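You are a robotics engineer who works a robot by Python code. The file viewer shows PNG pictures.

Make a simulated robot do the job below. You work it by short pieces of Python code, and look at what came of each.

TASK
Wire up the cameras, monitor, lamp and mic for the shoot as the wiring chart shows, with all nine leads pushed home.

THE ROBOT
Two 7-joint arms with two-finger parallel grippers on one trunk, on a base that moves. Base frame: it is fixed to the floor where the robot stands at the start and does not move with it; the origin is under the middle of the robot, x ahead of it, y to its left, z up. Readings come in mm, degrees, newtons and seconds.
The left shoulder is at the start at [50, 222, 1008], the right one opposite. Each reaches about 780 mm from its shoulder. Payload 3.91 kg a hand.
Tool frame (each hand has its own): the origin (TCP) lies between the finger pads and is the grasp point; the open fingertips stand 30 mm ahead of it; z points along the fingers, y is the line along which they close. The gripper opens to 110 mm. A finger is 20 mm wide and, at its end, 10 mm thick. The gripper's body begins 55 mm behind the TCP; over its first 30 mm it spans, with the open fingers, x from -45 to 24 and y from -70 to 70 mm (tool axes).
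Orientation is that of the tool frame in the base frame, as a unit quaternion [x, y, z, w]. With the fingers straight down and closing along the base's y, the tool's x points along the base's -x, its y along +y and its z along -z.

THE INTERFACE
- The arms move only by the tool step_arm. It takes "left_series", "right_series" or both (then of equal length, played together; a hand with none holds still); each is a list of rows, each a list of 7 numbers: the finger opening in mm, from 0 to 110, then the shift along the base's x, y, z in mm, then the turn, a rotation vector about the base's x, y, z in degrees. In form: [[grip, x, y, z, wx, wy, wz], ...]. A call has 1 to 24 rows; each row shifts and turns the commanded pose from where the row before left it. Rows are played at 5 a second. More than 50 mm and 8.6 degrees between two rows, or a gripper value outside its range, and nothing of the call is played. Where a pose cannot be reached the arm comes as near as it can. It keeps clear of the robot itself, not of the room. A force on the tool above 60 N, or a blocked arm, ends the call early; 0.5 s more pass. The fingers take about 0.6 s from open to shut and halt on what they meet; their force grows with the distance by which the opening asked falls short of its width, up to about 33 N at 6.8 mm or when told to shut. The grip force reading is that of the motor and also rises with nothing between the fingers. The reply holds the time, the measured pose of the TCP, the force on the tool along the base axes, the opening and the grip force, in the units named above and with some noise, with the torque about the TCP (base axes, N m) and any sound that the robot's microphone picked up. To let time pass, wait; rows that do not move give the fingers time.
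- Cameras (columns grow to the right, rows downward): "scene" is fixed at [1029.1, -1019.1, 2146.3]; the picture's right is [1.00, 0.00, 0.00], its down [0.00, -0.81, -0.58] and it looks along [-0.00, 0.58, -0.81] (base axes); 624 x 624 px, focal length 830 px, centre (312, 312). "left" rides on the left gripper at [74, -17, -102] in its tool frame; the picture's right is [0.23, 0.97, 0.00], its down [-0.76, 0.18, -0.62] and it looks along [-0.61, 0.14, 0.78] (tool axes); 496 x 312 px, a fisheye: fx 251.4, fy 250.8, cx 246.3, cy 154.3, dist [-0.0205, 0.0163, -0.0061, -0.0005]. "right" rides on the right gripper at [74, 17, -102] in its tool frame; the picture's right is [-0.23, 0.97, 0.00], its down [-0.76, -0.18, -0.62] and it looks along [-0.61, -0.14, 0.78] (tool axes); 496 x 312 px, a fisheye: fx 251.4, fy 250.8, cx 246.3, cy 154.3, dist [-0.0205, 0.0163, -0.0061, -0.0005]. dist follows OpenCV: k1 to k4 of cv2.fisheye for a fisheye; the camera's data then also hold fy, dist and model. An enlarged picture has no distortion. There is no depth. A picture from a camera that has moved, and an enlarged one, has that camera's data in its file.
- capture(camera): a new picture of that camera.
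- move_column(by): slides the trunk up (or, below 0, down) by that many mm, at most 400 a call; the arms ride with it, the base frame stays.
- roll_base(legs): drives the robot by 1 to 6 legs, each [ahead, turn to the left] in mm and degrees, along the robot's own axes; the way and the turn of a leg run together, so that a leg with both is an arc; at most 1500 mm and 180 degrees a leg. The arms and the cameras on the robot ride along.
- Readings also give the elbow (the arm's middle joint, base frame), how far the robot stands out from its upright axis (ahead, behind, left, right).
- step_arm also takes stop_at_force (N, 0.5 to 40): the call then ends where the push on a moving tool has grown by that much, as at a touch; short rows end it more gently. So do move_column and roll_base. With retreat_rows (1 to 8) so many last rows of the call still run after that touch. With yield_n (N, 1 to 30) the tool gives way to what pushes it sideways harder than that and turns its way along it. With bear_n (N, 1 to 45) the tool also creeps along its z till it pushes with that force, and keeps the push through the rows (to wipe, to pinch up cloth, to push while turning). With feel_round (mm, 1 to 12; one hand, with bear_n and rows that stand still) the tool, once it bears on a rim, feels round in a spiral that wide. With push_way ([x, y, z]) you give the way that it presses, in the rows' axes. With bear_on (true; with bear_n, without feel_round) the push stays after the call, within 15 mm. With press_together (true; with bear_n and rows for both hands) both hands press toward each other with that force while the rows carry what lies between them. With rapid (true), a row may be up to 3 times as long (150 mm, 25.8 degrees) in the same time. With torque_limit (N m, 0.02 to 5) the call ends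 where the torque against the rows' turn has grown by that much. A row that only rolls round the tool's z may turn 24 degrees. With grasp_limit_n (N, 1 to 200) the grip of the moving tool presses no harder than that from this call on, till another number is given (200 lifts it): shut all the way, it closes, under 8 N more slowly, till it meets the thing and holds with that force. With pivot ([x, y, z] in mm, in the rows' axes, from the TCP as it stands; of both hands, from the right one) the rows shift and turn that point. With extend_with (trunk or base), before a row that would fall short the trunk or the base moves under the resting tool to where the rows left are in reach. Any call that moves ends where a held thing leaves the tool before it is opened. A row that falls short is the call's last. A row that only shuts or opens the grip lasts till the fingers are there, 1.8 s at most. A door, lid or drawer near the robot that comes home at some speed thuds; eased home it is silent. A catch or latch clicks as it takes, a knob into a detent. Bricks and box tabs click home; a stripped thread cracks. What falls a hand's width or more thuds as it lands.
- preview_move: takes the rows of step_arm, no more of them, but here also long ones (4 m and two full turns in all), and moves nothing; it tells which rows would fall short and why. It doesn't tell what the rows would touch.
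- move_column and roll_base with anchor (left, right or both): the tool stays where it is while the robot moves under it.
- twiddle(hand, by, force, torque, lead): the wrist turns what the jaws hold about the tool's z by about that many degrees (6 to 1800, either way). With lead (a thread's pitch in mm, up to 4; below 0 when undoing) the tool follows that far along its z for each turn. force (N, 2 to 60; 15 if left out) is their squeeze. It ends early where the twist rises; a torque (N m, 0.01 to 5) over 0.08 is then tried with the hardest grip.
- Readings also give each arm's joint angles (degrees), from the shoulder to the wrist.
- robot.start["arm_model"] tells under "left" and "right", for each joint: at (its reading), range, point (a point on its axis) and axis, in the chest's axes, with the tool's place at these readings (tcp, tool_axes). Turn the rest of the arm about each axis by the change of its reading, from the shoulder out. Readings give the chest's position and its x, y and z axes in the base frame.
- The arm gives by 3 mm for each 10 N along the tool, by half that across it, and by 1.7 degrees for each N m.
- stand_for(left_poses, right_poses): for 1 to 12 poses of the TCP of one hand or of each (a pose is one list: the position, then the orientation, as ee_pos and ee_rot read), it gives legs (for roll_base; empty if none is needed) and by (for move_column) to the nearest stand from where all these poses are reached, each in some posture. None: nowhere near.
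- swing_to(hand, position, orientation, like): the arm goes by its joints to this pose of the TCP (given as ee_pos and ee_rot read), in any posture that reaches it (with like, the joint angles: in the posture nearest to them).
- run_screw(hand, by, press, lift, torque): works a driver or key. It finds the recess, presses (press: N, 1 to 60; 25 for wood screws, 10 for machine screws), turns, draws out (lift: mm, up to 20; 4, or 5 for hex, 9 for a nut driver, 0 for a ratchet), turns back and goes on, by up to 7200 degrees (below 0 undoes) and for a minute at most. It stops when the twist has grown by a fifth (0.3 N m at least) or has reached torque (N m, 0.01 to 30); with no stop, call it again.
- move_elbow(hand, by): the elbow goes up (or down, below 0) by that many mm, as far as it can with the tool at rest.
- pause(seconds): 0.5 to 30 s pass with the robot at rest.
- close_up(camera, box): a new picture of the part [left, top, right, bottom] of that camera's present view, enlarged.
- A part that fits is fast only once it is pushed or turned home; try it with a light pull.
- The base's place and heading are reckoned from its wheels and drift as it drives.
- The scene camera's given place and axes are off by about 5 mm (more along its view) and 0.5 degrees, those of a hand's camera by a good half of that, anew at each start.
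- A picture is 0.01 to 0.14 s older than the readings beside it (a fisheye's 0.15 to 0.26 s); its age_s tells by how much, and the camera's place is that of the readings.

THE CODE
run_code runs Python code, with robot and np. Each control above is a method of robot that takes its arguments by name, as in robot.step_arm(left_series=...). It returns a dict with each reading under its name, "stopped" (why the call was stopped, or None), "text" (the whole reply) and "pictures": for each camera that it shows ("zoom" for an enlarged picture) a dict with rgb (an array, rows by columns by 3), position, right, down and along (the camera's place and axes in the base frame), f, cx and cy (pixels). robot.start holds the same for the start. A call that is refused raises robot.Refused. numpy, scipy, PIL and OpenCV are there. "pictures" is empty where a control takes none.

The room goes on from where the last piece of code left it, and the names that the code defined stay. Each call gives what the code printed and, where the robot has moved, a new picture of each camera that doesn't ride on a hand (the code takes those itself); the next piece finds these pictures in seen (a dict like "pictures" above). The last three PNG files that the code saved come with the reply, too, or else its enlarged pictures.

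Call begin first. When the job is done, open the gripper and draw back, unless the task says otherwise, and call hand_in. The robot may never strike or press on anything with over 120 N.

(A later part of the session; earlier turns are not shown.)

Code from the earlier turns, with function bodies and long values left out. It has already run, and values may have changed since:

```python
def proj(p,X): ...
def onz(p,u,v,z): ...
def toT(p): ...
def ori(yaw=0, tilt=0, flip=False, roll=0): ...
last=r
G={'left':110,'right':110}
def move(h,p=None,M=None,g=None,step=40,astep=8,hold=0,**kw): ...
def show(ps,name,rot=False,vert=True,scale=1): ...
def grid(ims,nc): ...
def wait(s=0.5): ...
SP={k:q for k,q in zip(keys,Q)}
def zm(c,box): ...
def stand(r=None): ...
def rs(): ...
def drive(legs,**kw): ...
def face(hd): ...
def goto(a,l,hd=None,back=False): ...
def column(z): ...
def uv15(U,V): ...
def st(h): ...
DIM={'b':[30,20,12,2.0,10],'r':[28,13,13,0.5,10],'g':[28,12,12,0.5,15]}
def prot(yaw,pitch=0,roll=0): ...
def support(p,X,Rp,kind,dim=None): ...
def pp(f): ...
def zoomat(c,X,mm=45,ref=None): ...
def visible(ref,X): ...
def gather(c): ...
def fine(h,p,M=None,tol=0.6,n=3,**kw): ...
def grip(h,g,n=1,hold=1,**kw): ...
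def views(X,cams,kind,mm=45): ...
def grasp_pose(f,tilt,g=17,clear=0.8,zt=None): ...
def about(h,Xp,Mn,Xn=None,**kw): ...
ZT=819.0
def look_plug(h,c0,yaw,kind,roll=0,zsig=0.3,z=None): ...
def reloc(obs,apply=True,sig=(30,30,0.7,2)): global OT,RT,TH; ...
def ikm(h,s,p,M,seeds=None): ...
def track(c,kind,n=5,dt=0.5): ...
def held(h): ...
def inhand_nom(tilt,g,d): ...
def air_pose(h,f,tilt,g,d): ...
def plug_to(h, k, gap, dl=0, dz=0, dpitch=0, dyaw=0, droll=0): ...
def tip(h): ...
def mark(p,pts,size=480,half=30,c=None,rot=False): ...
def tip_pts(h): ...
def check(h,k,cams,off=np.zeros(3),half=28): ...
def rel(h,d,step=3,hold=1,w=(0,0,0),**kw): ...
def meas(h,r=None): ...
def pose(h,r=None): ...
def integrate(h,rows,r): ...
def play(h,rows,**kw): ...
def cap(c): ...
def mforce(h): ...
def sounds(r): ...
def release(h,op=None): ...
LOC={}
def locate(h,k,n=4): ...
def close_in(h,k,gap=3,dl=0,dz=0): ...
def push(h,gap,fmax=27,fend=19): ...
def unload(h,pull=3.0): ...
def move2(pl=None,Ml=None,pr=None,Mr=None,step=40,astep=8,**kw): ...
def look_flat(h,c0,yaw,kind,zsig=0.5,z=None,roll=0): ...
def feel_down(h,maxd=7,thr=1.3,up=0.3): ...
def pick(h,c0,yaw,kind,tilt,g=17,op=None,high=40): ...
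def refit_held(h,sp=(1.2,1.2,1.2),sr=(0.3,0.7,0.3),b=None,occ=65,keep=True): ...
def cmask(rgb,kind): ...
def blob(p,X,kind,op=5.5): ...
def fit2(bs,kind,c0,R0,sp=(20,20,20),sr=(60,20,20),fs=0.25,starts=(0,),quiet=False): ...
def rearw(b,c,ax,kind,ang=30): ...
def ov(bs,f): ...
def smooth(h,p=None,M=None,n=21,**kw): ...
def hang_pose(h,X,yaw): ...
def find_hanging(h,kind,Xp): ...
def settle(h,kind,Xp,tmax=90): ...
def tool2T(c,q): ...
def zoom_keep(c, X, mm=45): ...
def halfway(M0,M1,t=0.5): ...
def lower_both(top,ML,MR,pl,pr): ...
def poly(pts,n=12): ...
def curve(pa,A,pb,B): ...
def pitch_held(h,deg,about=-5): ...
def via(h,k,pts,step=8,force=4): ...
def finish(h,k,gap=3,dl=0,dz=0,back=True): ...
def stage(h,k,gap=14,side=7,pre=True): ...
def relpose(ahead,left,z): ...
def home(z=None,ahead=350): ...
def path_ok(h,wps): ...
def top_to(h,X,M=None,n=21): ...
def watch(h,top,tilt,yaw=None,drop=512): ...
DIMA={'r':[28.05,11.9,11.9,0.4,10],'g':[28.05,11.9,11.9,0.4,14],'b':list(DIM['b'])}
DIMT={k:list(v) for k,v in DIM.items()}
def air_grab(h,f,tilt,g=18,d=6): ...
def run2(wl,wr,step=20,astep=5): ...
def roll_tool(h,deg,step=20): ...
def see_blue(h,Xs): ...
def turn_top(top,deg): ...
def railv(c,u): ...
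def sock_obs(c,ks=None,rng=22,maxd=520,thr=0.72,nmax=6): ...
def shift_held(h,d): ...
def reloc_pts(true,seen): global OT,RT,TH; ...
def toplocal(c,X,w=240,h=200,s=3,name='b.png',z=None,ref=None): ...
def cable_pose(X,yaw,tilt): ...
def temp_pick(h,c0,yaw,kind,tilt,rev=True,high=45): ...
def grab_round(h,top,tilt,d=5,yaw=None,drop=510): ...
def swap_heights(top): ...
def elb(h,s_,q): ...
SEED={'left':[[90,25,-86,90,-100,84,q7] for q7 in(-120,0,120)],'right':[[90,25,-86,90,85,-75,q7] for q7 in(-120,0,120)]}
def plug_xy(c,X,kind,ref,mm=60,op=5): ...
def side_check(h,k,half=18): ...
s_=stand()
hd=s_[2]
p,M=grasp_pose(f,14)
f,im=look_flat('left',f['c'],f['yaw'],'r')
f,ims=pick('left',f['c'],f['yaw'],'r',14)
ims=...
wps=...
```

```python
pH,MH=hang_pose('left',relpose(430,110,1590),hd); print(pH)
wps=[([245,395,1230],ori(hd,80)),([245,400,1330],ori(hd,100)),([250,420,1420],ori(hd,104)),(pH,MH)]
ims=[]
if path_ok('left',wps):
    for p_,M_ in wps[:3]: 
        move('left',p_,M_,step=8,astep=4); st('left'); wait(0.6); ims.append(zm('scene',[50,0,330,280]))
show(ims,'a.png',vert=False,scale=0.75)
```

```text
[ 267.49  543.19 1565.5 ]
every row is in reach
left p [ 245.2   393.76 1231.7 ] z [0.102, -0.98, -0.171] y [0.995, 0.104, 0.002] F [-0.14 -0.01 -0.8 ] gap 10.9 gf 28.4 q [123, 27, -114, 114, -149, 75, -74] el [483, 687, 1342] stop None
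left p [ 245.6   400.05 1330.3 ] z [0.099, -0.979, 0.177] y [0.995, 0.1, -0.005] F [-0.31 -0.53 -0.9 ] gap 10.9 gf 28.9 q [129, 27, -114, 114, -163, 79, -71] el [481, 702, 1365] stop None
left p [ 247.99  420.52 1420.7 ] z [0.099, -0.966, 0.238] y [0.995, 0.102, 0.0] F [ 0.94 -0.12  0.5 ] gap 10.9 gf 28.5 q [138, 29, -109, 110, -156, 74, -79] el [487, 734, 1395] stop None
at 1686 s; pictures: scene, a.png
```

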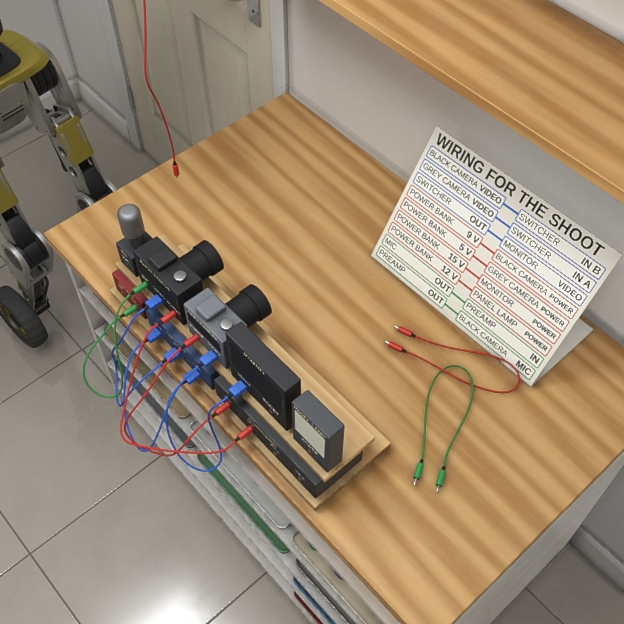

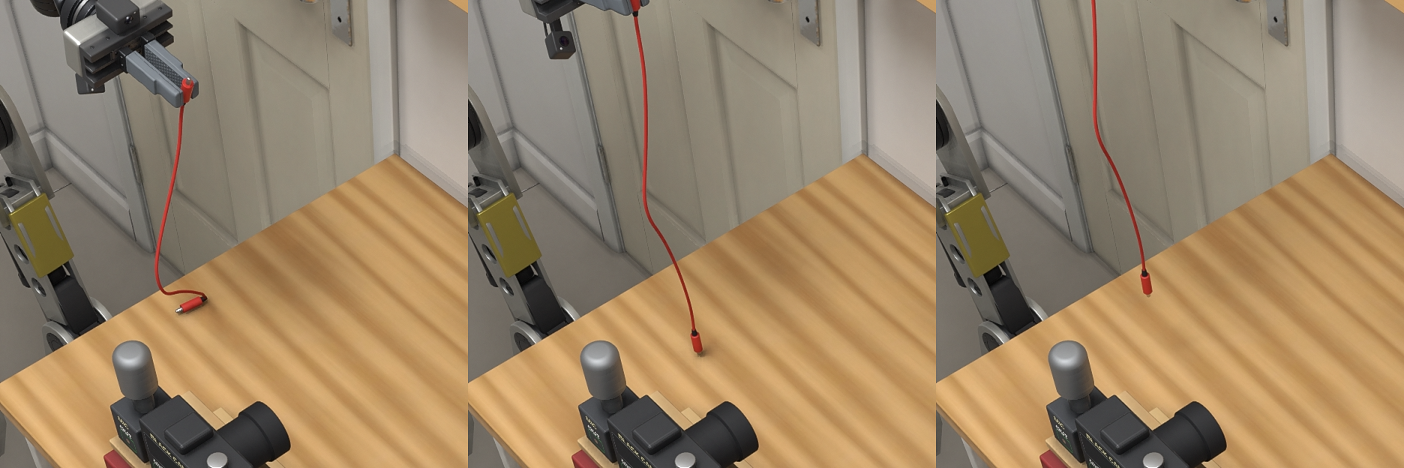

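```python
smooth('left',pH,MH); st('left')
drive([[-190,0]]); goto(-590,750); goto(-580,-235,0); column(1210)
pH,MH=hang_pose('left',relpose(420,120,1580),0); smooth('left',pH,MH)
move('right',[-190,-370,1060],ori(10,15),step=25); wait(0.6)
ob=sock_obs('right',['mPOW','12V','15V','lPOW'],rng=25,maxd=560)
x=reloc(ob,apply=len(ob)>=3); print(rs())
show([cap('right')],'a.png',rot=True,scale=2)
```

```text
left p [ 269.1  543.2 1564.4] z [0.096, -0.966, 0.239] y [0.995, 0.099, 0.001] F [-0.19  0.55 -0.8 ] gap 10.9 gf 28.7 q [154, 36, -92, 108, -130, 77, -103] el [513, 810, 1430] stop None
drive None [  95.46 1124.78  -84.08] [437.0, 293.0, 438.0, 507.0]
drive None [-587.25  742.03 -150.58] [435.0, 293.0, 438.0, 507.0]
drive None [-578.29 -239.79    0.32] [436.0, 293.0, 438.0, 507.0]
column None 1209.3 [-453.0, 30.0]
[('15V', 0.81, [-22.3, 20.0]), ('lPOW', 0.83, [-21.8, 14.4])]
reloc [ 19.45 -16.22   0.17   0.61] maxres 0.12
[-578.29 -239.79    0.32]
at 1735 s; pictures: scene, a.png
```

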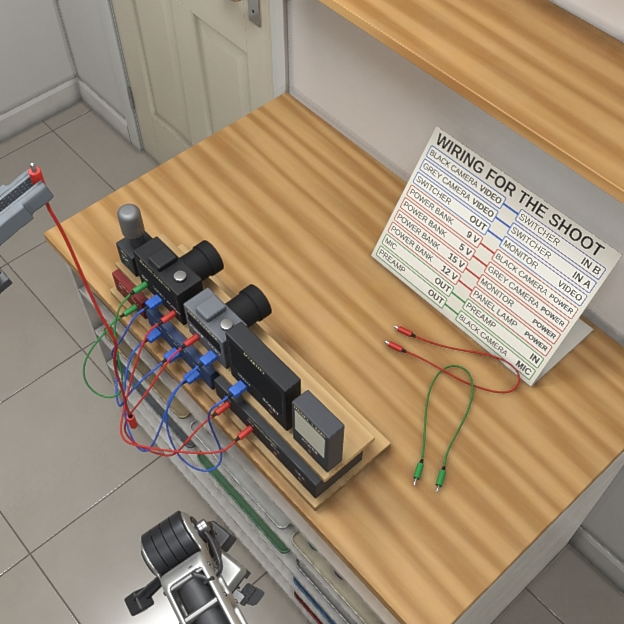

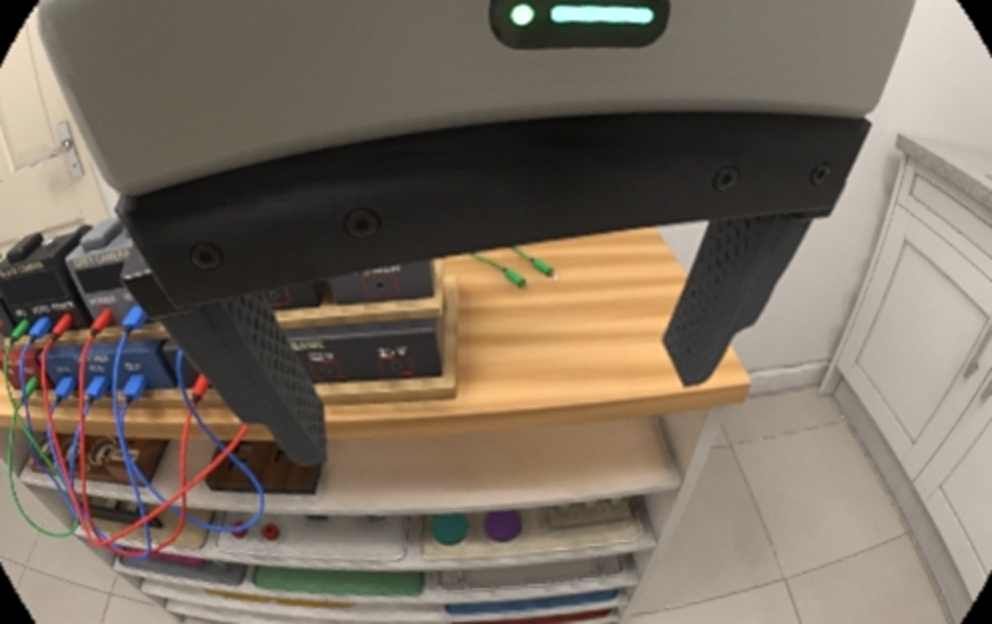

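```python
reloc(ob); move('right',[-170,-270,1050],ori(5,22),step=25); wait(0.6)
ob=sock_obs('right',['mPOW','12V','15V','lPOW','pIN','micOUT'],rng=14,maxd=700)
x=reloc(ob,apply=len(ob)>=3); print(rs())
move('right',relpose(370,-170,1130),ori(0,10),step=25)
pH,MH=hang_pose('left',relpose(420,120,1580),0); smooth('left',pH,MH)
ok,ims=grab_round('right','left',28); print(ok); show([grid(ims,3)],'a.png')
```

```text
[('15V', 0.81, [-22.3, 20.0]), ('lPOW', 0.83, [-21.8, 14.4])]
reloc [ 19.45 -16.22   0.17   0.61] maxres 0.12
[('mPOW', 0.99, [-1.2, 1.2]), ('12V', 0.98, [-1.1, 0.9]), ('15V', 0.98, [-1.3, 0.6]), ('lPOW', 0.97, [-1.4, 0.9])]
reloc [ 0.68 -1.2   1.05 -0.23] maxres 0.1
[-599.9  -218.4    -0.06]
every row is in reach
right p [-171.66 -163.71 1125.08] z [-0.153, 0.87, -0.469] y [0.985, 0.174, 0.0] F [ 0.38 -0.32  0.8 ] gap 109.8 gf 0.1 q [89, 30, -88, 94, 136, -47, 124] el [-287, -577, 1205] stop None
2 0.1; 
fit c [-178.35 -102.52 1069.11] ax [-0.008, 0.007, -1.0] wide  rms 0.06 med 0.03
every row is in reach
fit c [-179.37 -103.07 1069.28] ax [-0.008, 0.009, -1.0] wide  rms 0.06 med 0.04
fit c [-179.49 -103.39 1068.66] ax [-0.011, 0.01, -1.0] wide  rms 0.07 med 0.04
right p [-173.95 -125.01 1084.09] z [-0.161, 0.874, -0.459] y [0.984, 0.177, -0.009] F [ 0.48 -0.67  0.  ] gap 10.5 gf 32.8 q [84, 24, -89, 91, 133, -42, 123] el [-276, -544, 1181] stop None
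fit c [-3.52 -1.65 27.  ] ax [-0.882, 0.0, 0.471] wide  rms 0.2 med 0.07
right in hand X [-15.89  -1.5   33.45] -> [-15.89  -1.65  33.61] tilt 28.1
True
at 1762 s; pictures: scene, a.png
```

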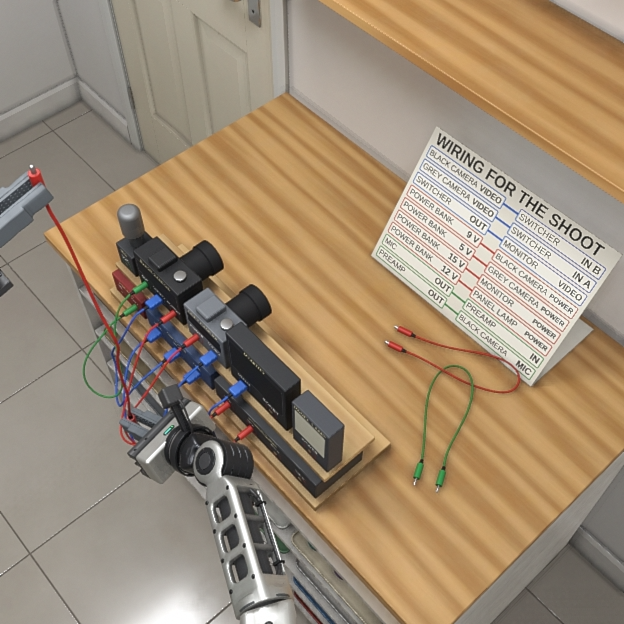

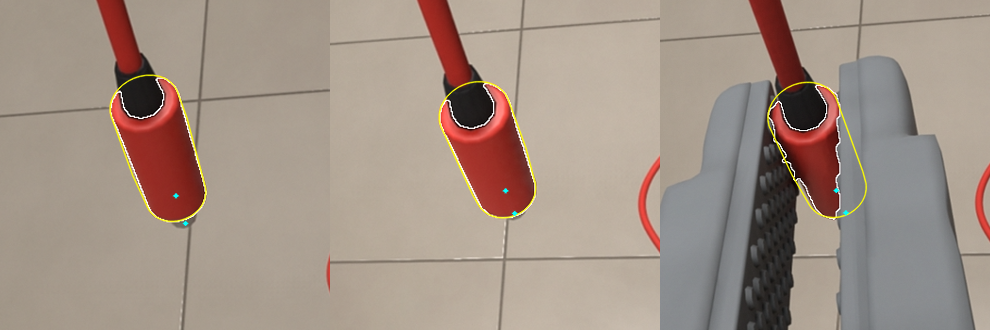

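```python
lower_both('left',ori(0,14),ori(15,28),np.array([-220,-140,1080.]),np.array([-220,-380,1080.]))
f1=refit_held('left'); f2=refit_held('right')
drive([[62,0]]); column(1140); 
move2([-130,-260,1010],ori(0,14),[-130,-480,1020],ori(40,28),step=20,astep=5); wait(1.0)
ob=sock_obs('left',['mPOW','12V','15V','lPOW'],rng=14,maxd=560)+sock_obs('right',['mPOW','12V','15V','lPOW'],rng=14,maxd=560)
x=reloc(ob,apply=len(ob)>=3); print(rs()); st('left'); st('right')
show([cap('left'),cap('right')],'a.png',rot=True,vert=False,scale=1.5); show(ov([f1['b']],f1)+ov([f2['b']],f2),'b.png',vert=False)
```

```text
left p [-219.5  -140.14 1081.6 ] z [0.239, -0.001, -0.971] y [0.005, 1.0, 0.0] F [ 0.11  1.22 -0.3 ] gap 10.9 gf 28.6 q [113, 32, -104, 121, -88, 78, -92] el [-304, 140, 1313] stop None
right p [-220. -380. 1080.] z [0.453, 0.122, -0.883] y [-0.259, 0.966, 0.0] F [ 0.69  0.2  -0.2 ] gap 10.5 gf 33.0 q [111, 56, -104, 136, 74, -72, 68] el [-384, -675, 1276] stop None
fit c [-4.08 -0.8  27.09] ax [-0.97, 0.0, 0.244] wide  rms 0.08 med 0.03
left in hand X [-17.6   -0.96  30.52] -> [-17.68  -0.8   30.51] tilt 14.1
fit c [-3.98 -1.19 27.06] ax [-0.881, -0.0, 0.472] wide  rms 0.19 med 0.05
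right in hand X [-15.89  -1.65  33.61] -> [-16.35  -1.19  33.69] tilt 28.2
drive None [-542.09 -219.48   -0.46] [413.0, 293.0, 424.0, 522.0]
column None 1137.8 [-381.0, 101.0]
[('mPOW', 0.96, [0.0, 0.4]), ('12V', 0.96, [0.2, 0.6]), ('15V', 0.98, [0.2, 0.5]), ('lPOW', 0.97, [0.3, 0.4])]
reloc [ 0.47  0.73  0.15 -0.01] maxres 0.06
[-542.26 -220.23   -0.46]
left p [-129.59 -260.54 1008.99] z [0.239, -0.0, -0.971] y [0.001, 1.0, -0.0] F [ 0.2  -0.69  0.1 ] gap 10.9 gf 28.6 q [110, 8, -100, 98, -86, 80, -91] el [-211, 23, 1232] stop None
right p [-133.02 -479.95 1019.99] z [0.361, 0.299, -0.883] y [-0.638, 0.77, -0.0] F [ 0.22 -0.05 -0.7 ] gap 10.5 gf 33.4 q [110, 78, -102, 124, 95, -66, 6] el [-414, -730, 1162] stop None
at 1777 s; pictures: scene, a.png, b.png
```

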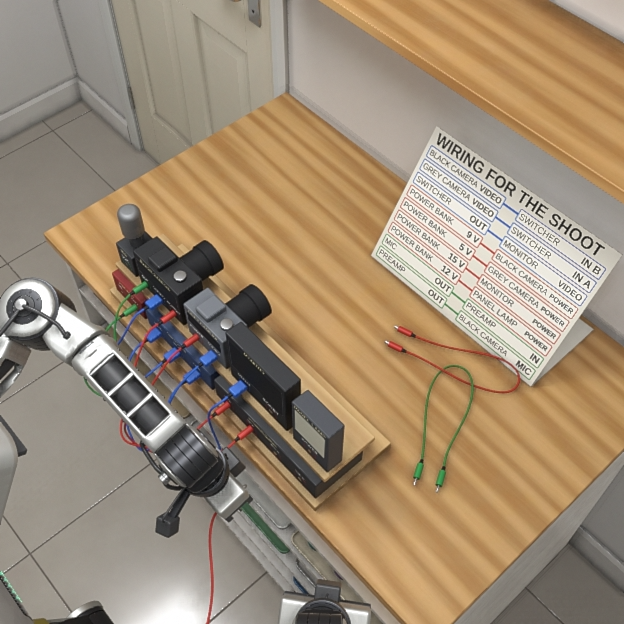

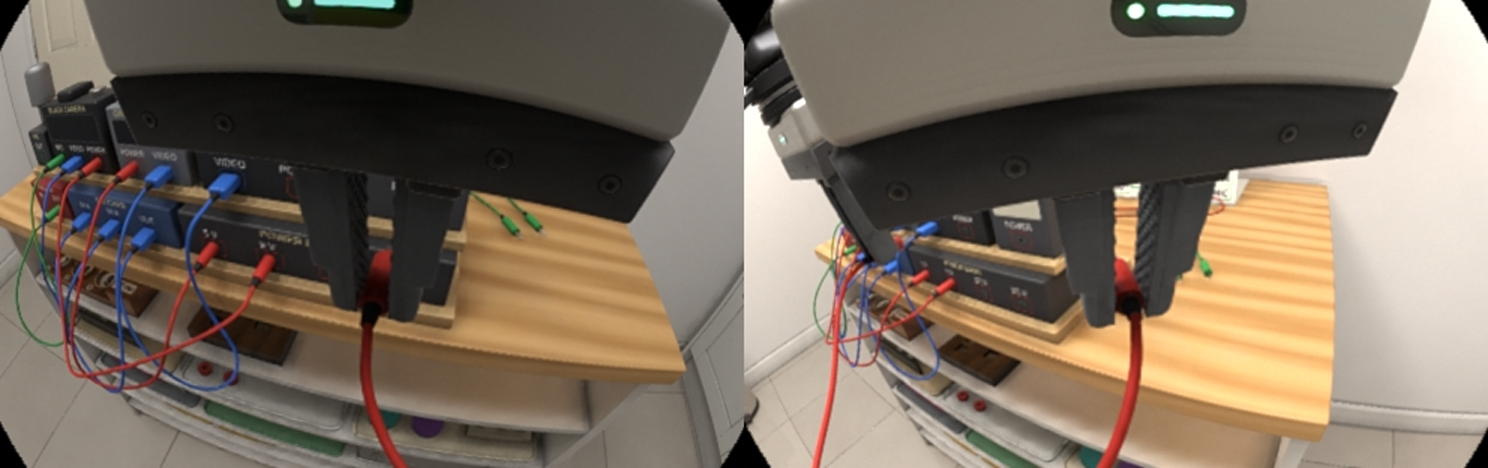

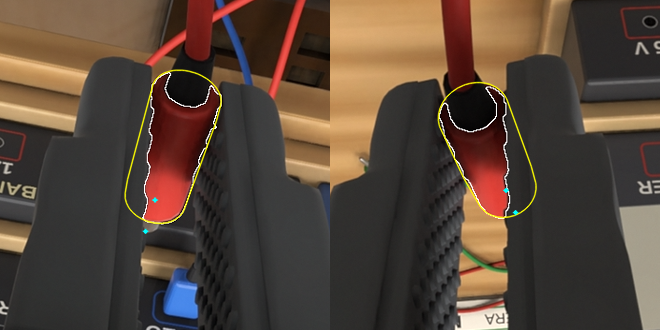

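```python
Sx=stage('left','15V'); move('right',[-110,-465,1000],ori(42,28),step=15)
rel('left',LOC['15V']+[-5,0,0]-tip('left'),step=3,hold=1,stop_at_force=4); wait(0.7)
ims,z,z2=side_check('left','15V',half=18); show(ims+[z['rgb'][::-1,::-1]],'a.png',vert=False)
```

```text
left p [ -42.29 -271.12  881.38] z [0.244, -0.0, -0.97] y [0.0, 1.0, 0.0] F [-0.36  0.04  0.4 ] gap 10.9 gf 28.8 q [94, 0, -110, 75, -95, 68, -102] el [-194, -15, 1152] stop None
[('15V', 0.94, [1.4, 1.4]), ('12V', 0.96, [1.2, 1.4])]
reloc [0.42 1.51 0.99 0.02] maxres 0.02
target seen [-0.   -0.02  0.  ]
tip - socket [-14.24  -6.37  -0.52]
socket in side view [-0.5  -1.87  0.03] 0.96
tip - socket [-5. -0. -0.]
at 1785 s; pictures: scene, a.png
```

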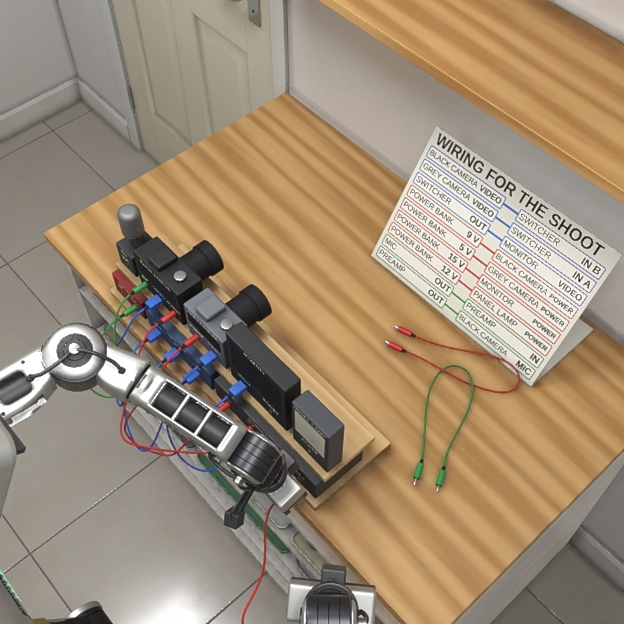

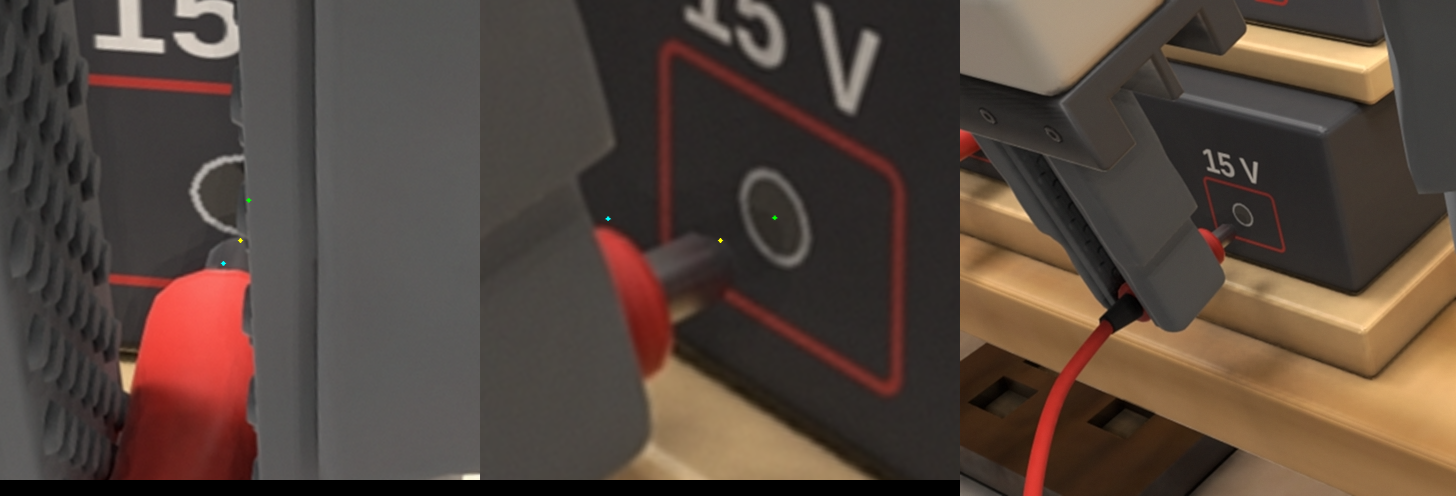

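```python
res=finish('left','15V',dl=1.0,dz=0.6); print(res); st('left')
if res=='home':
    rel('left',[-20,15,50],step=15,hold=0); wait(0.6)
ims=[]
for c in('left','right'):
    ref=cap(c); ims.append(zoomat(c,SP['15V']+[-15,0,0],50,ref))
show(ims,'a.png',rot=True,vert=False)
```

```text
home -1.5:0,0,1 -0.1:-0,0,0 1.2:-1,-1,1 2.6:-1,-2,1 3.6:-3,-2,1 4.7:-4,-2,0 6.0:-5,-1,1 7.0:-7,-2,1 7.9:-9,-0,1 8.8:-11,0,3 11.0:-9,-1,1*heard: snap 12.0:-9,0,1 12.9:-10,0,3 13.2:-13,0,2 14.0:-15,3,4 14.4:-17,3,2 15.0:-20,3,3 lat [0.12 0.62]
unload [ 2.19 -1.67 -0.78] after 6
released [-0.88 -0.43  0.1 ] []
home
left p [ -25.49 -263.16  900.78] z [0.25, 0.003, -0.968] y [-0.008, 1.0, 0.001] F [-0.88 -0.43  0.1 ] gap 20.7 gf 0.0 q [95, 1, -109, 72, -93, 69, -107] el [-194, -11, 1161] stop None
at 1810 s; pictures: scene, a.png
```

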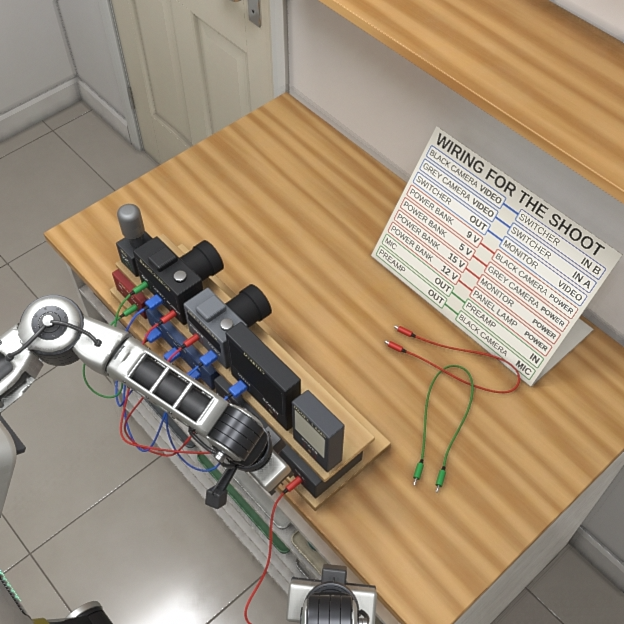

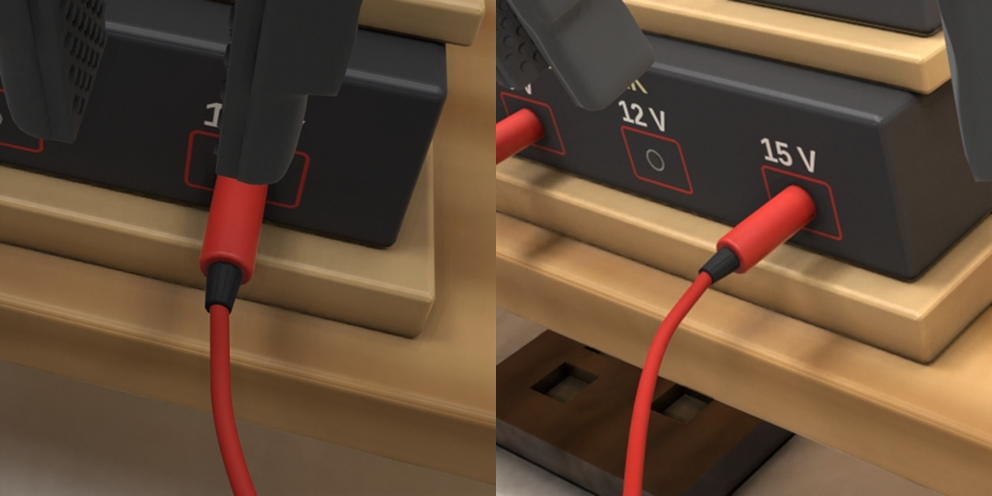

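```python
move('left',[-100,-230,1030],ori(-5,18),step=20,astep=5)
move('left',[-105,30,1035],ori(-45,28),step=25,astep=5,g=110); st('left')
move('right',[-110,-330,1010],ori(10,28),step=20,astep=5); wait(0.6); f2=refit_held('right')
Sx=stage('right','mPOW',side=10)
rel('right',LOC['mPOW']+[-5,0,0]-tip('right'),step=3,hold=1,stop_at_force=4); wait(0.7)
ims,z,z2=side_check('right','mPOW',half=18); show(ims+[z['rgb'][::-1,::-1]],'a.png',vert=False)
```

```text
left p [-104.88   13.44 1033.8 ] z [0.337, -0.308, -0.89] y [0.669, 0.743, -0.004] F [ 0.14 -0.77 -0.6 ] gap 109.8 gf 0.1 q [100, 70, -88, 118, -84, 72, -173] el [-370, 276, 1157] stop None
fit c [-3.92 -1.25 27.34] ax [-0.88, -0.0, 0.474] wide  rms 0.18 med 0.04
right in hand X [-16.35  -1.19  33.69] -> [-16.27  -1.25  33.99] tilt 28.3
right p [ -23.21 -152.82  945.24] z [0.474, 0.0, -0.88] y [-0.0, 1.0, -0.0] F [ 0.25 -0.47 -0.2 ] gap 10.5 gf 32.9 q [100, 0, -106, 79, 73, -71, 85] el [-200, -422, 1180] stop None
[('mPOW', 0.93, [0.3, -0.2]), ('lPOW', 0.96, [-0.7, -0.2]), ('12V', 0.97, [-0.3, -1.3])]
reloc [-1.75  0.61  0.6  -0.01] maxres 0.06
target seen [-0.    0.02  0.  ]
tip - socket [-13.26   9.42   0.45]
socket in side view [ 1.78 -1.01 -0.42] 0.98
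tip - socket [-5.  0. -0.]
at 1825 s; pictures: scene, a.png
```

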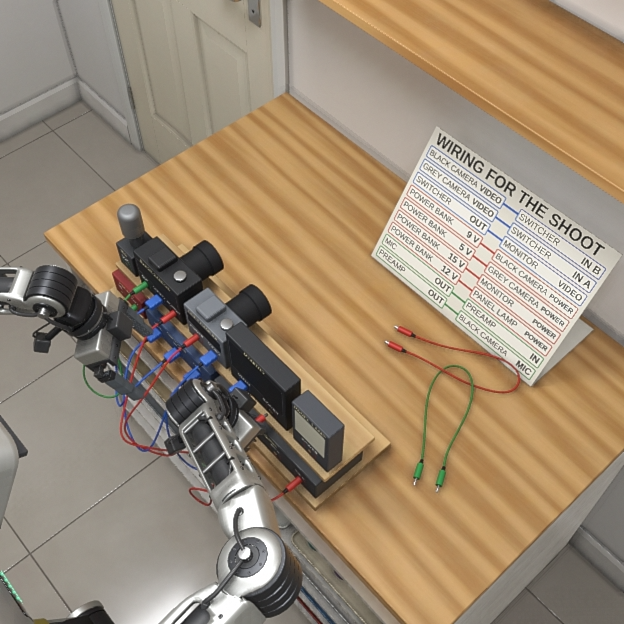

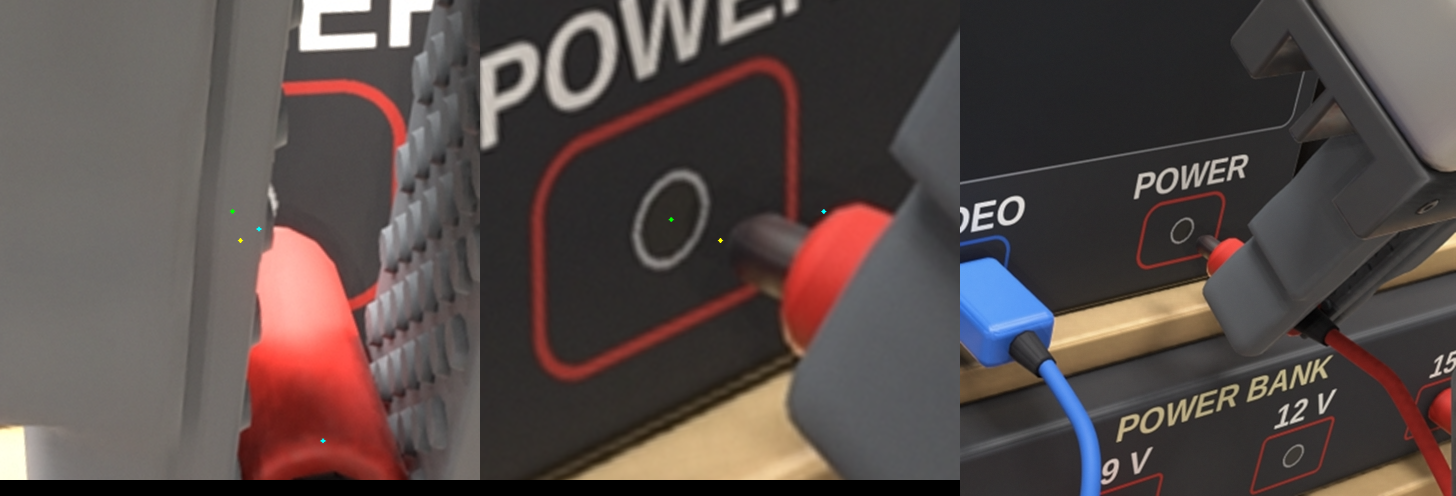

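```python
res=finish('right','mPOW',dl=0.0,dz=0); print(res); st('right')
if res=='home':
    rel('right',[-25,0,45],step=15,hold=0); wait(0.6)
ims=[]
for c in('left','right'):
    ref=cap(c); ims.append(zoomat(c,SP['mPOW']+[-20,-20,-20],85,ref))
show(ims,'a.png',rot=True,vert=False)
```

```text
home -1.4:0,1,0 -0.1:-0,0,0 1.4:-0,0,-0 2.7:-1,1,0 3.9:-2,-1,-1 4.7:-5,-2,0 6.2:-5,-1,-0 7.1:-7,-2,1 8.2:-8,-3,1 8.9:-11,-2,1 11.3:-8,-1,1*heard: snap 12.4:-8,-2,1 13.4:-9,-1,0 13.5:-13,-3,1 14.4:-14,-3,1 14.7:-16,-3,1 14.9:-20,-4,1 lat [-0.69  0.  ]
unload [ 2.52  2.03 -0.81] after 5
released [ 0.65 -0.94  0.2 ] []
home
right p [ -11.9  -163.05  961.29] z [0.476, 0.006, -0.879] y [-0.005, 1.0, 0.003] F [ 0.65 -0.94  0.2 ] gap 20.6 gf 0.1 q [101, 1, -106, 78, 76, -71, 81] el [-198, -427, 1184] stop None
at 1848 s; pictures: scene, a.png
```

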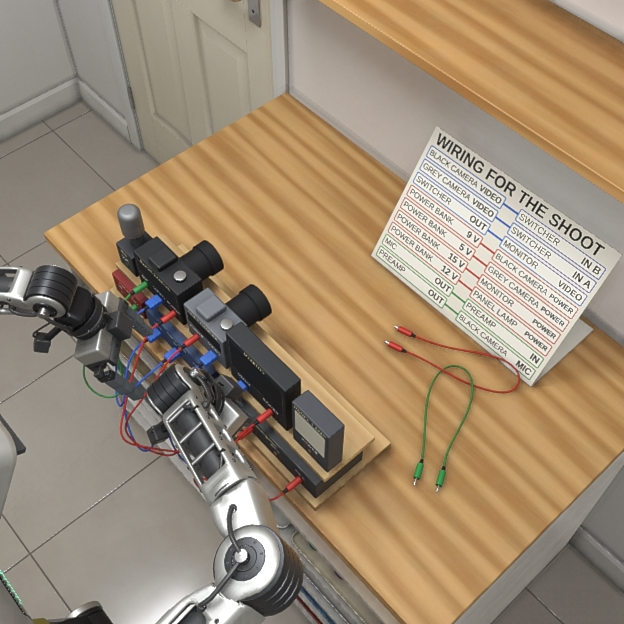

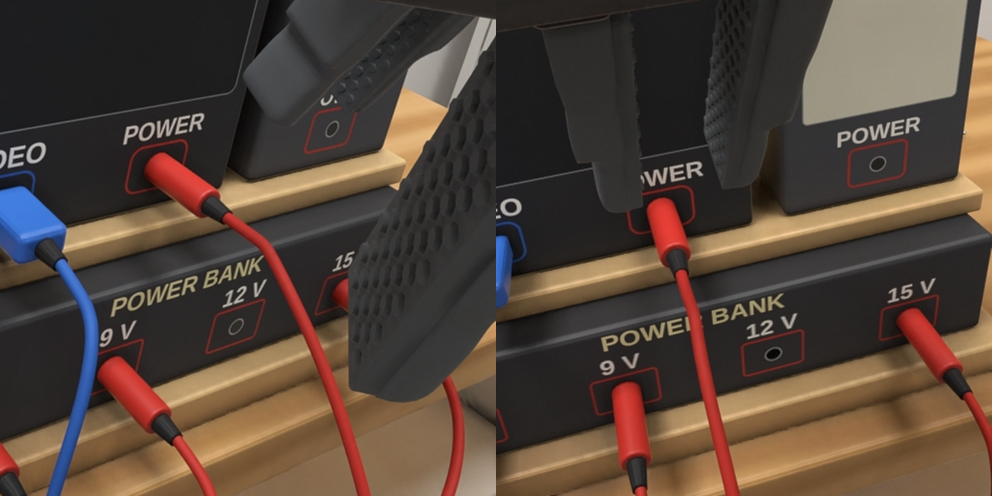

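```python
move('right',[-120,-260,1080],ori(0,14),step=20)
home(1130,ahead=350); st('left'); st('right')
toplocal('scene',[310,-290],w=400,h=380,s=2.2,name='a.png')
sc=cap('scene'); DIM['r']=DIMT['r']; DIM['g']=DIMT['g']
RD=[]
for c0,yaw,kind in(((328,-172),105,'r'),((368,-158),105,'r'),((180,-380),-155,'g'),((198,-413),-155,'g')):
    X=plug_xy('scene',c0,kind,sc); b_=rearw(views(X,['scene'],kind)[0],X,prot(yaw)[:,0],kind)
    f=fit2([b_],kind,X,prot(yaw),sp=(25,25,0.3),sr=(0.1,0.3,40)); f['yaw']=np.degrees(np.arctan2(f['R'][1,0],f['R'][0,0])); RD.append(f); print(f['yaw'])
for f in (RD[1],RD[3]):
  for s_ in([100,-835,90],[60,-825,80],[20,-810,70],[0,-830,60]):
    for h in('left','right'):
      for ch in(1060,1130):
       for tilt in(14,):
        p,M=grasp_pose(f,tilt)
        m,q=ikm(h,s_+[ch],p,M,seeds=SEED[h]); 
        if m>0: print(np.round(f['c']),s_,h,ch,tilt,round(m),np.round(q).astype(int).tolist(),np.round(elb(h,s_+[ch],q)))
```

```text
left p [-189.99  -50.11 1130.  ] z [0.174, -0.001, -0.985] y [0.005, 1.0, -0.0] F [0.36 0.74 0.  ] gap 109.8 gf 0.1 q [116, 49, -80, 120, -70, 103, -106] el [-302, 214, 1229] stop None
right p [-191.58 -390.1  1130.  ] z [0.174, -0.001, -0.985] y [0.005, 1.0, 0.0] F [ 0.48 -0.67  0.3 ] gap 20.6 gf 0.1 q [121, 49, -87, 120, 112, -99, 73] el [-317, -654, 1246] stop None
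fit c [ 330.13 -172.19  824.98] ax [-0.293, 0.956, -0.001] wide  rms 0.18 med 0.16
107.04240222174575
fit c [ 368.59 -159.83  824.98] ax [-0.296, 0.955, -0.001] wide  rms 0.22 med 0.18
107.21656763632585
fit c [ 178.1  -379.63  824.99] ax [-0.877, -0.481, 0.001] wide  rms 0.1 med 0.09
-151.23227943219695
fit c [ 196.99 -414.24  824.99] ax [-0.877, -0.48, 0.001] wide  rms 0.09 med 0.07
-151.3416244064022
[ 369. -160.  825.] [100, -835, 90] right 1060 14 28 [85, 21, -81, 30, 83, -76, -8] [ 411. -501. 1039.]
[ 369. -160.  825.] [100, -835, 90] right 1130 14 19 [80, 17, -88, 21, 90, -67, -13] [ 389. -498. 1081.]
[ 197. -414.  825.] [100, -835, 90] left 1060 14 6 [87, -17, -91, 53, -90, 102, 9] [ -18. -506. 1047.]
[ 197. -414.  825.] [100, -835, 90] left 1130 14 5 [75, -18, -87, 49, -104, 100, 6] [ -11. -517. 1060.]
[ 197. -414.  825.] [100, -835, 90] right 1060 14 32 [84, 38, -87, 100, 97, -83, -57] [ 491. -540. 1036.]
[ 197. -414.  825.] [100, -835, 90] right 1130 14 40 [78, 37, -92, 98, 91, -75, -60] [ 486. -542. 1077.]
[ 197. -414.  825.] [60, -825, 80] left 1060 14 14 [88, -9, -92, 59, -87, 101, 18] [ -32. -463. 1049.]
[ 197. -414.  825.] [60, -825, 80] left 1130 14 12 [80, -11, -94, 56, -93, 96, 16] [ -28. -470. 1077.]
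[ 197. -414.  825.] [60, -825, 80] right 1060 14 30 [85, 30, -87, 94, 98, -85, -66] [ 465. -576. 1036.]
[ 197. -414.  825.] [60, -825, 80] right 1130 14 38 [78, 29, -92, 91, 93, -77, -69] [ 460. -577. 1075.]
[ 197. -414.  825.] [20, -810, 70] left 1060 14 14 [87, -2, -91, 65, -86, 101, 27] [ -41. -419. 1047.]
[ 197. -414.  825.] [20, -810, 70] left 1130 14 20 [81, -3, -96, 62, -90, 94, 25] [ -37. -425. 1082.]
[ 197. -414.  825.] [20, -810, 70] right 1060 14 28 [85, 23, -88, 87, 99, -87, -75] [ 433. -608. 1036.]
[ 197. -414.  825.] [20, -810, 70] right 1130 14 35 [79, 22, -92, 84, 94, -80, -77] [ 427. -609. 1074.]
[ 197. -414.  825.] [0, -830, 60] left 1060 14 27 [99, 7, -110, 69, -68, 88, 27] [ -34. -412. 1102.]
[ 197. -414.  825.] [0, -830, 60] left 1130 14 27 [87, 7, -104, 66, -80, 88, 27] [ -33. -410. 1108.]
[ 197. -414.  825.] [0, -830, 60] right 1060 14 26 [86, 6, -88, 67, 99, -89, -88] [ 375. -646. 1038.]
[ 197. -414.  825.] [0, -830, 60] right 1130 14 28 [79, 5, -91, 63, 95, -83, -91] [ 368. -647. 1073.]
at 1852 s; pictures: scene, a.png
```

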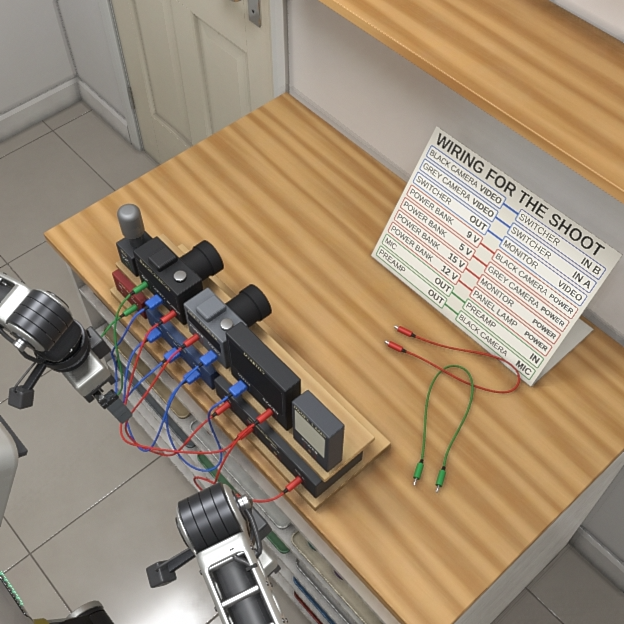

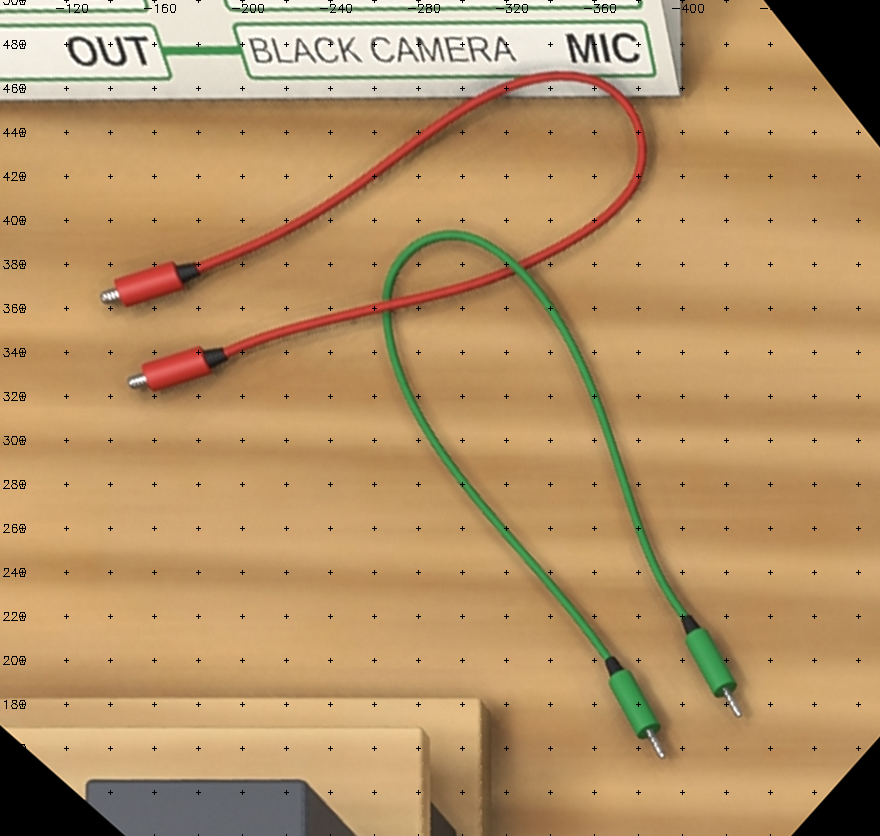

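```python
for s_ in([110,-840,90,1100],[110,-850,90,1100],[130,-850,90,1080]):
    for tilt in(14,18):
        p,M=grasp_pose(RD[1],tilt); m,q=ikm('right',s_,p,M,seeds=SEED['right']); print(s_,tilt,round(m),np.round(q))
drive([[-60,0]]); column(1100); s_=stand()
G['left']=110; G['right']=60
move2(relpose(350,170,1090),ori(s_[2],10),relpose(440,-70,1050),ori(s_[2]-10,8),step=30,astep=7); st('right'); print(last['stands out'])
goto(-600,-960,0); wait(0.6); a=cap('left'); b=cap('right'); show([a,b],'a.png',rot=True,vert=False,scale=1.5)
```

```text
[110, -840, 90, 1100] 14 20 [ 82.  16. -80.  22.  83. -72. -12.]
[110, -840, 90, 1100] 18 34 [ 80.  23. -80.  36.  81. -68.  -5.]
[110, -850, 90, 1100] 14 -3 [ 83.   9. -79.   8.  84. -70. -19.]
[110, -850, 90, 1100] 18 24 [ 82.  18. -85.  26.  87. -67. -10.]
[130, -850, 90, 1080] 14 -1 [ 85.   7. -80.   8.  84. -73. -17.]
[130, -850, 90, 1080] 18 28 [ 83.  18. -80.  30.  81. -70.  -6.]
drive None [-605.94 -218.54   -0.46] [386.0, 293.0, 498.0, 494.0]
column None 1101.8 [-342.0, 140.0]
right p [-161.22 -291.73 1049.5 ] z [0.138, -0.029, -0.99] y [0.178, 0.984, -0.004] F [0.76 0.28 0.2 ] gap 59.9 gf 0.1 q [113, 25, -93, 97, 103, -94, 81] el [-298, -553, 1206] stop None
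[479.0, 293.0, 497.0, 390.0]
drive None [-591.87 -955.55   -1.16] [479.0, 293.0, 497.0, 390.0]
at 1868 s; pictures: scene, a.png
```

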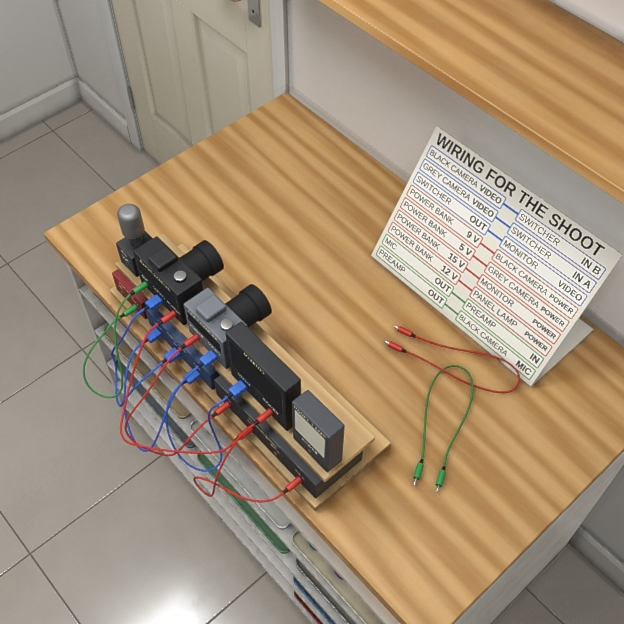

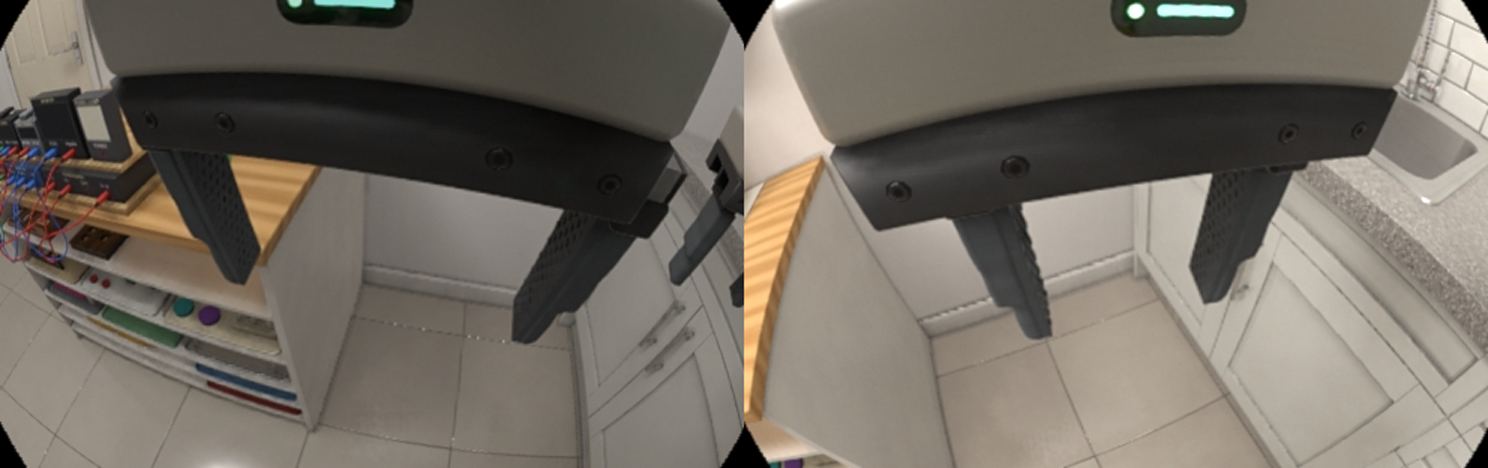

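```python
print('bench corner',onz(a,*uv15(263,262),819),onz(a,*uv15(322,170),819))
print('counter foot',onz(b,*uv15(1225-744,400),0),onz(b,*uv15(1147-744,278),0),'wall foot',onz(b,*uv15(930-744,335),0))
print('counter top',onz(b,*uv15(1300-744,185),900),onz(b,*uv15(1480-744,335),900))
goto(95,-965,0); face(90); wait(0.6); st('left'); st('right')
a=cap('left'); b=cap('right'); show([a,b],'a.png',rot=True,vert=False,scale=1.5)
```

```text
bench corner [ -24.88 -607.78  819.  ] [ 214.07 -613.9   819.  ]
counter foot [   30.4  -1469.49     0.  ] [  608.94 -1478.29     0.  ] wall foot [ 685.75 -594.17    0.  ]
counter top [  -12.18 -1335.61   900.  ] [ -284.95 -1368.36   900.  ]
drive None [ 107.39 -968.16   -0.36] [479.0, 293.0, 497.0, 390.0]
drive None [ 107.99 -966.97   89.44] [479.0, 293.0, 497.0, 390.0]
left p [ -59.31 -617.15 1089.1 ] z [-0.002, 0.175, -0.985] y [-1.0, 0.003, 0.003] F [ 0.01 -0.92 -0.2 ] gap 109.8 gf 0.0 q [115, 49, -80, 121, -70, 103, -105] el [-327, -726, 1193] stop None
right p [ 183.07 -528.26 1048.8 ] z [0.026, 0.139, -0.99] y [-0.984, 0.18, -0.001] F [-0.92 -0.01  0.3 ] gap 59.9 gf 0.0 q [113, 25, -92, 97, 103, -94, 81] el [441, -663, 1207] stop None
at 1878 s; pictures: scene, a.png
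```

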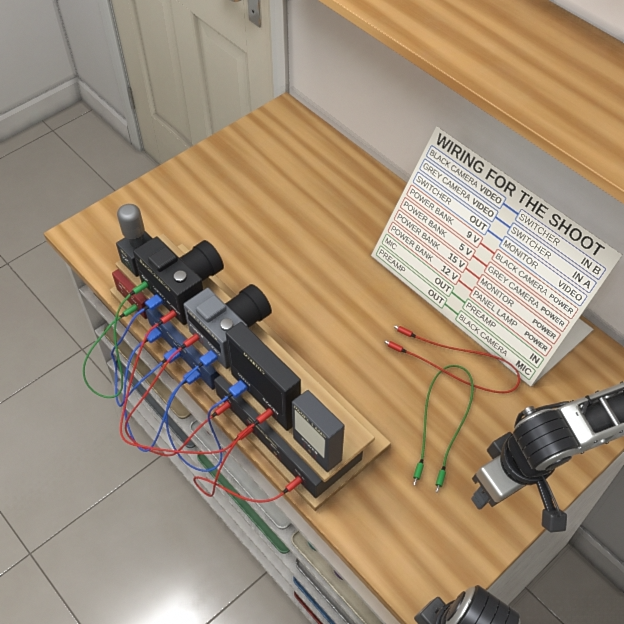

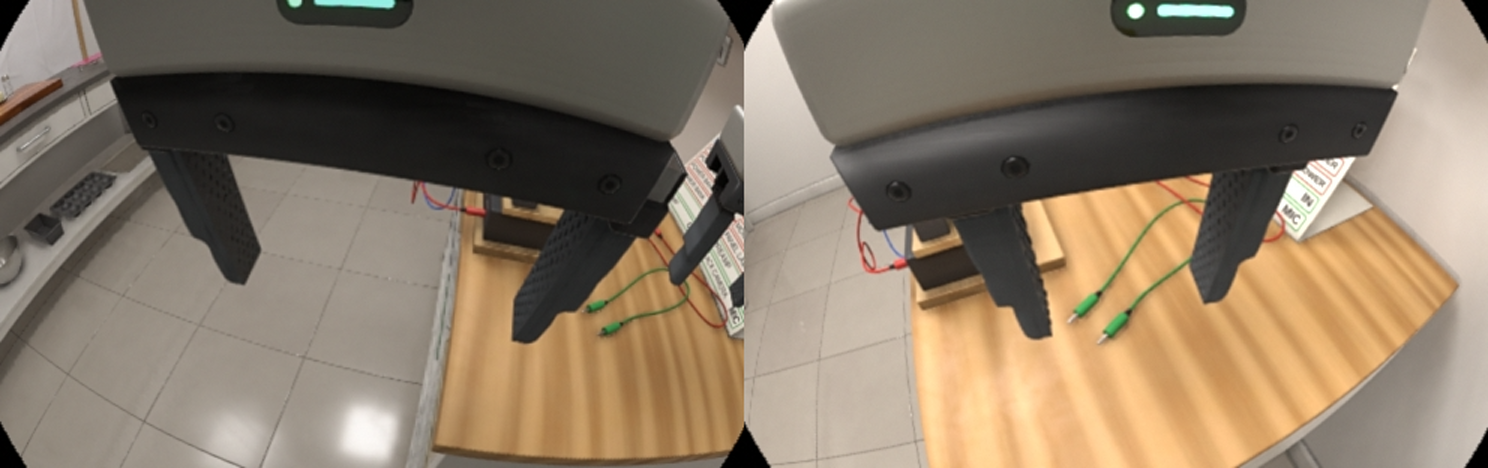

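```python
move('right',[280,-440,1040],ori(90,22),step=20); wait(0.6); ref=cap('right')
true=[f['c'] for f in RD]; seenp=[]
for f in RD:
    print(proj(ref,f['c']))
Xg=[plug_xy('right',RD[i]['c']+[-12,-18,0],RD[i]['kind'],ref) for i in range(4)]
print(np.round(np.array(Xg)-np.array(true),1))
show([ref],'a.png',rot=True,scale=2); toplocal('right',[250,-400],w=600,h=620,s=1.5,name='b.png',z=ZT); st('right')
```

```text
[241.39 124.88]
[223.61 132.27]
[321.83  12.21]
[305.58  -9.74]
[[ 26.1  -1.8   0. ]
 [-12.4 -14.3   0. ]
 [ 24.1  -1.6   0. ]
 [ 27.8   1.2   0. ]]
right p [ 280.84 -440.86 1038.66] z [0.001, 0.375, -0.927] y [-1.0, -0.0, -0.001] F [ 0.65 -0.16 -0.8 ] gap 59.9 gf 0.1 q [110, 39, -96, 95, 88, -83, 55] el [506, -695, 1181] stop None
at 1880 s; pictures: scene, a.png, b.png
```

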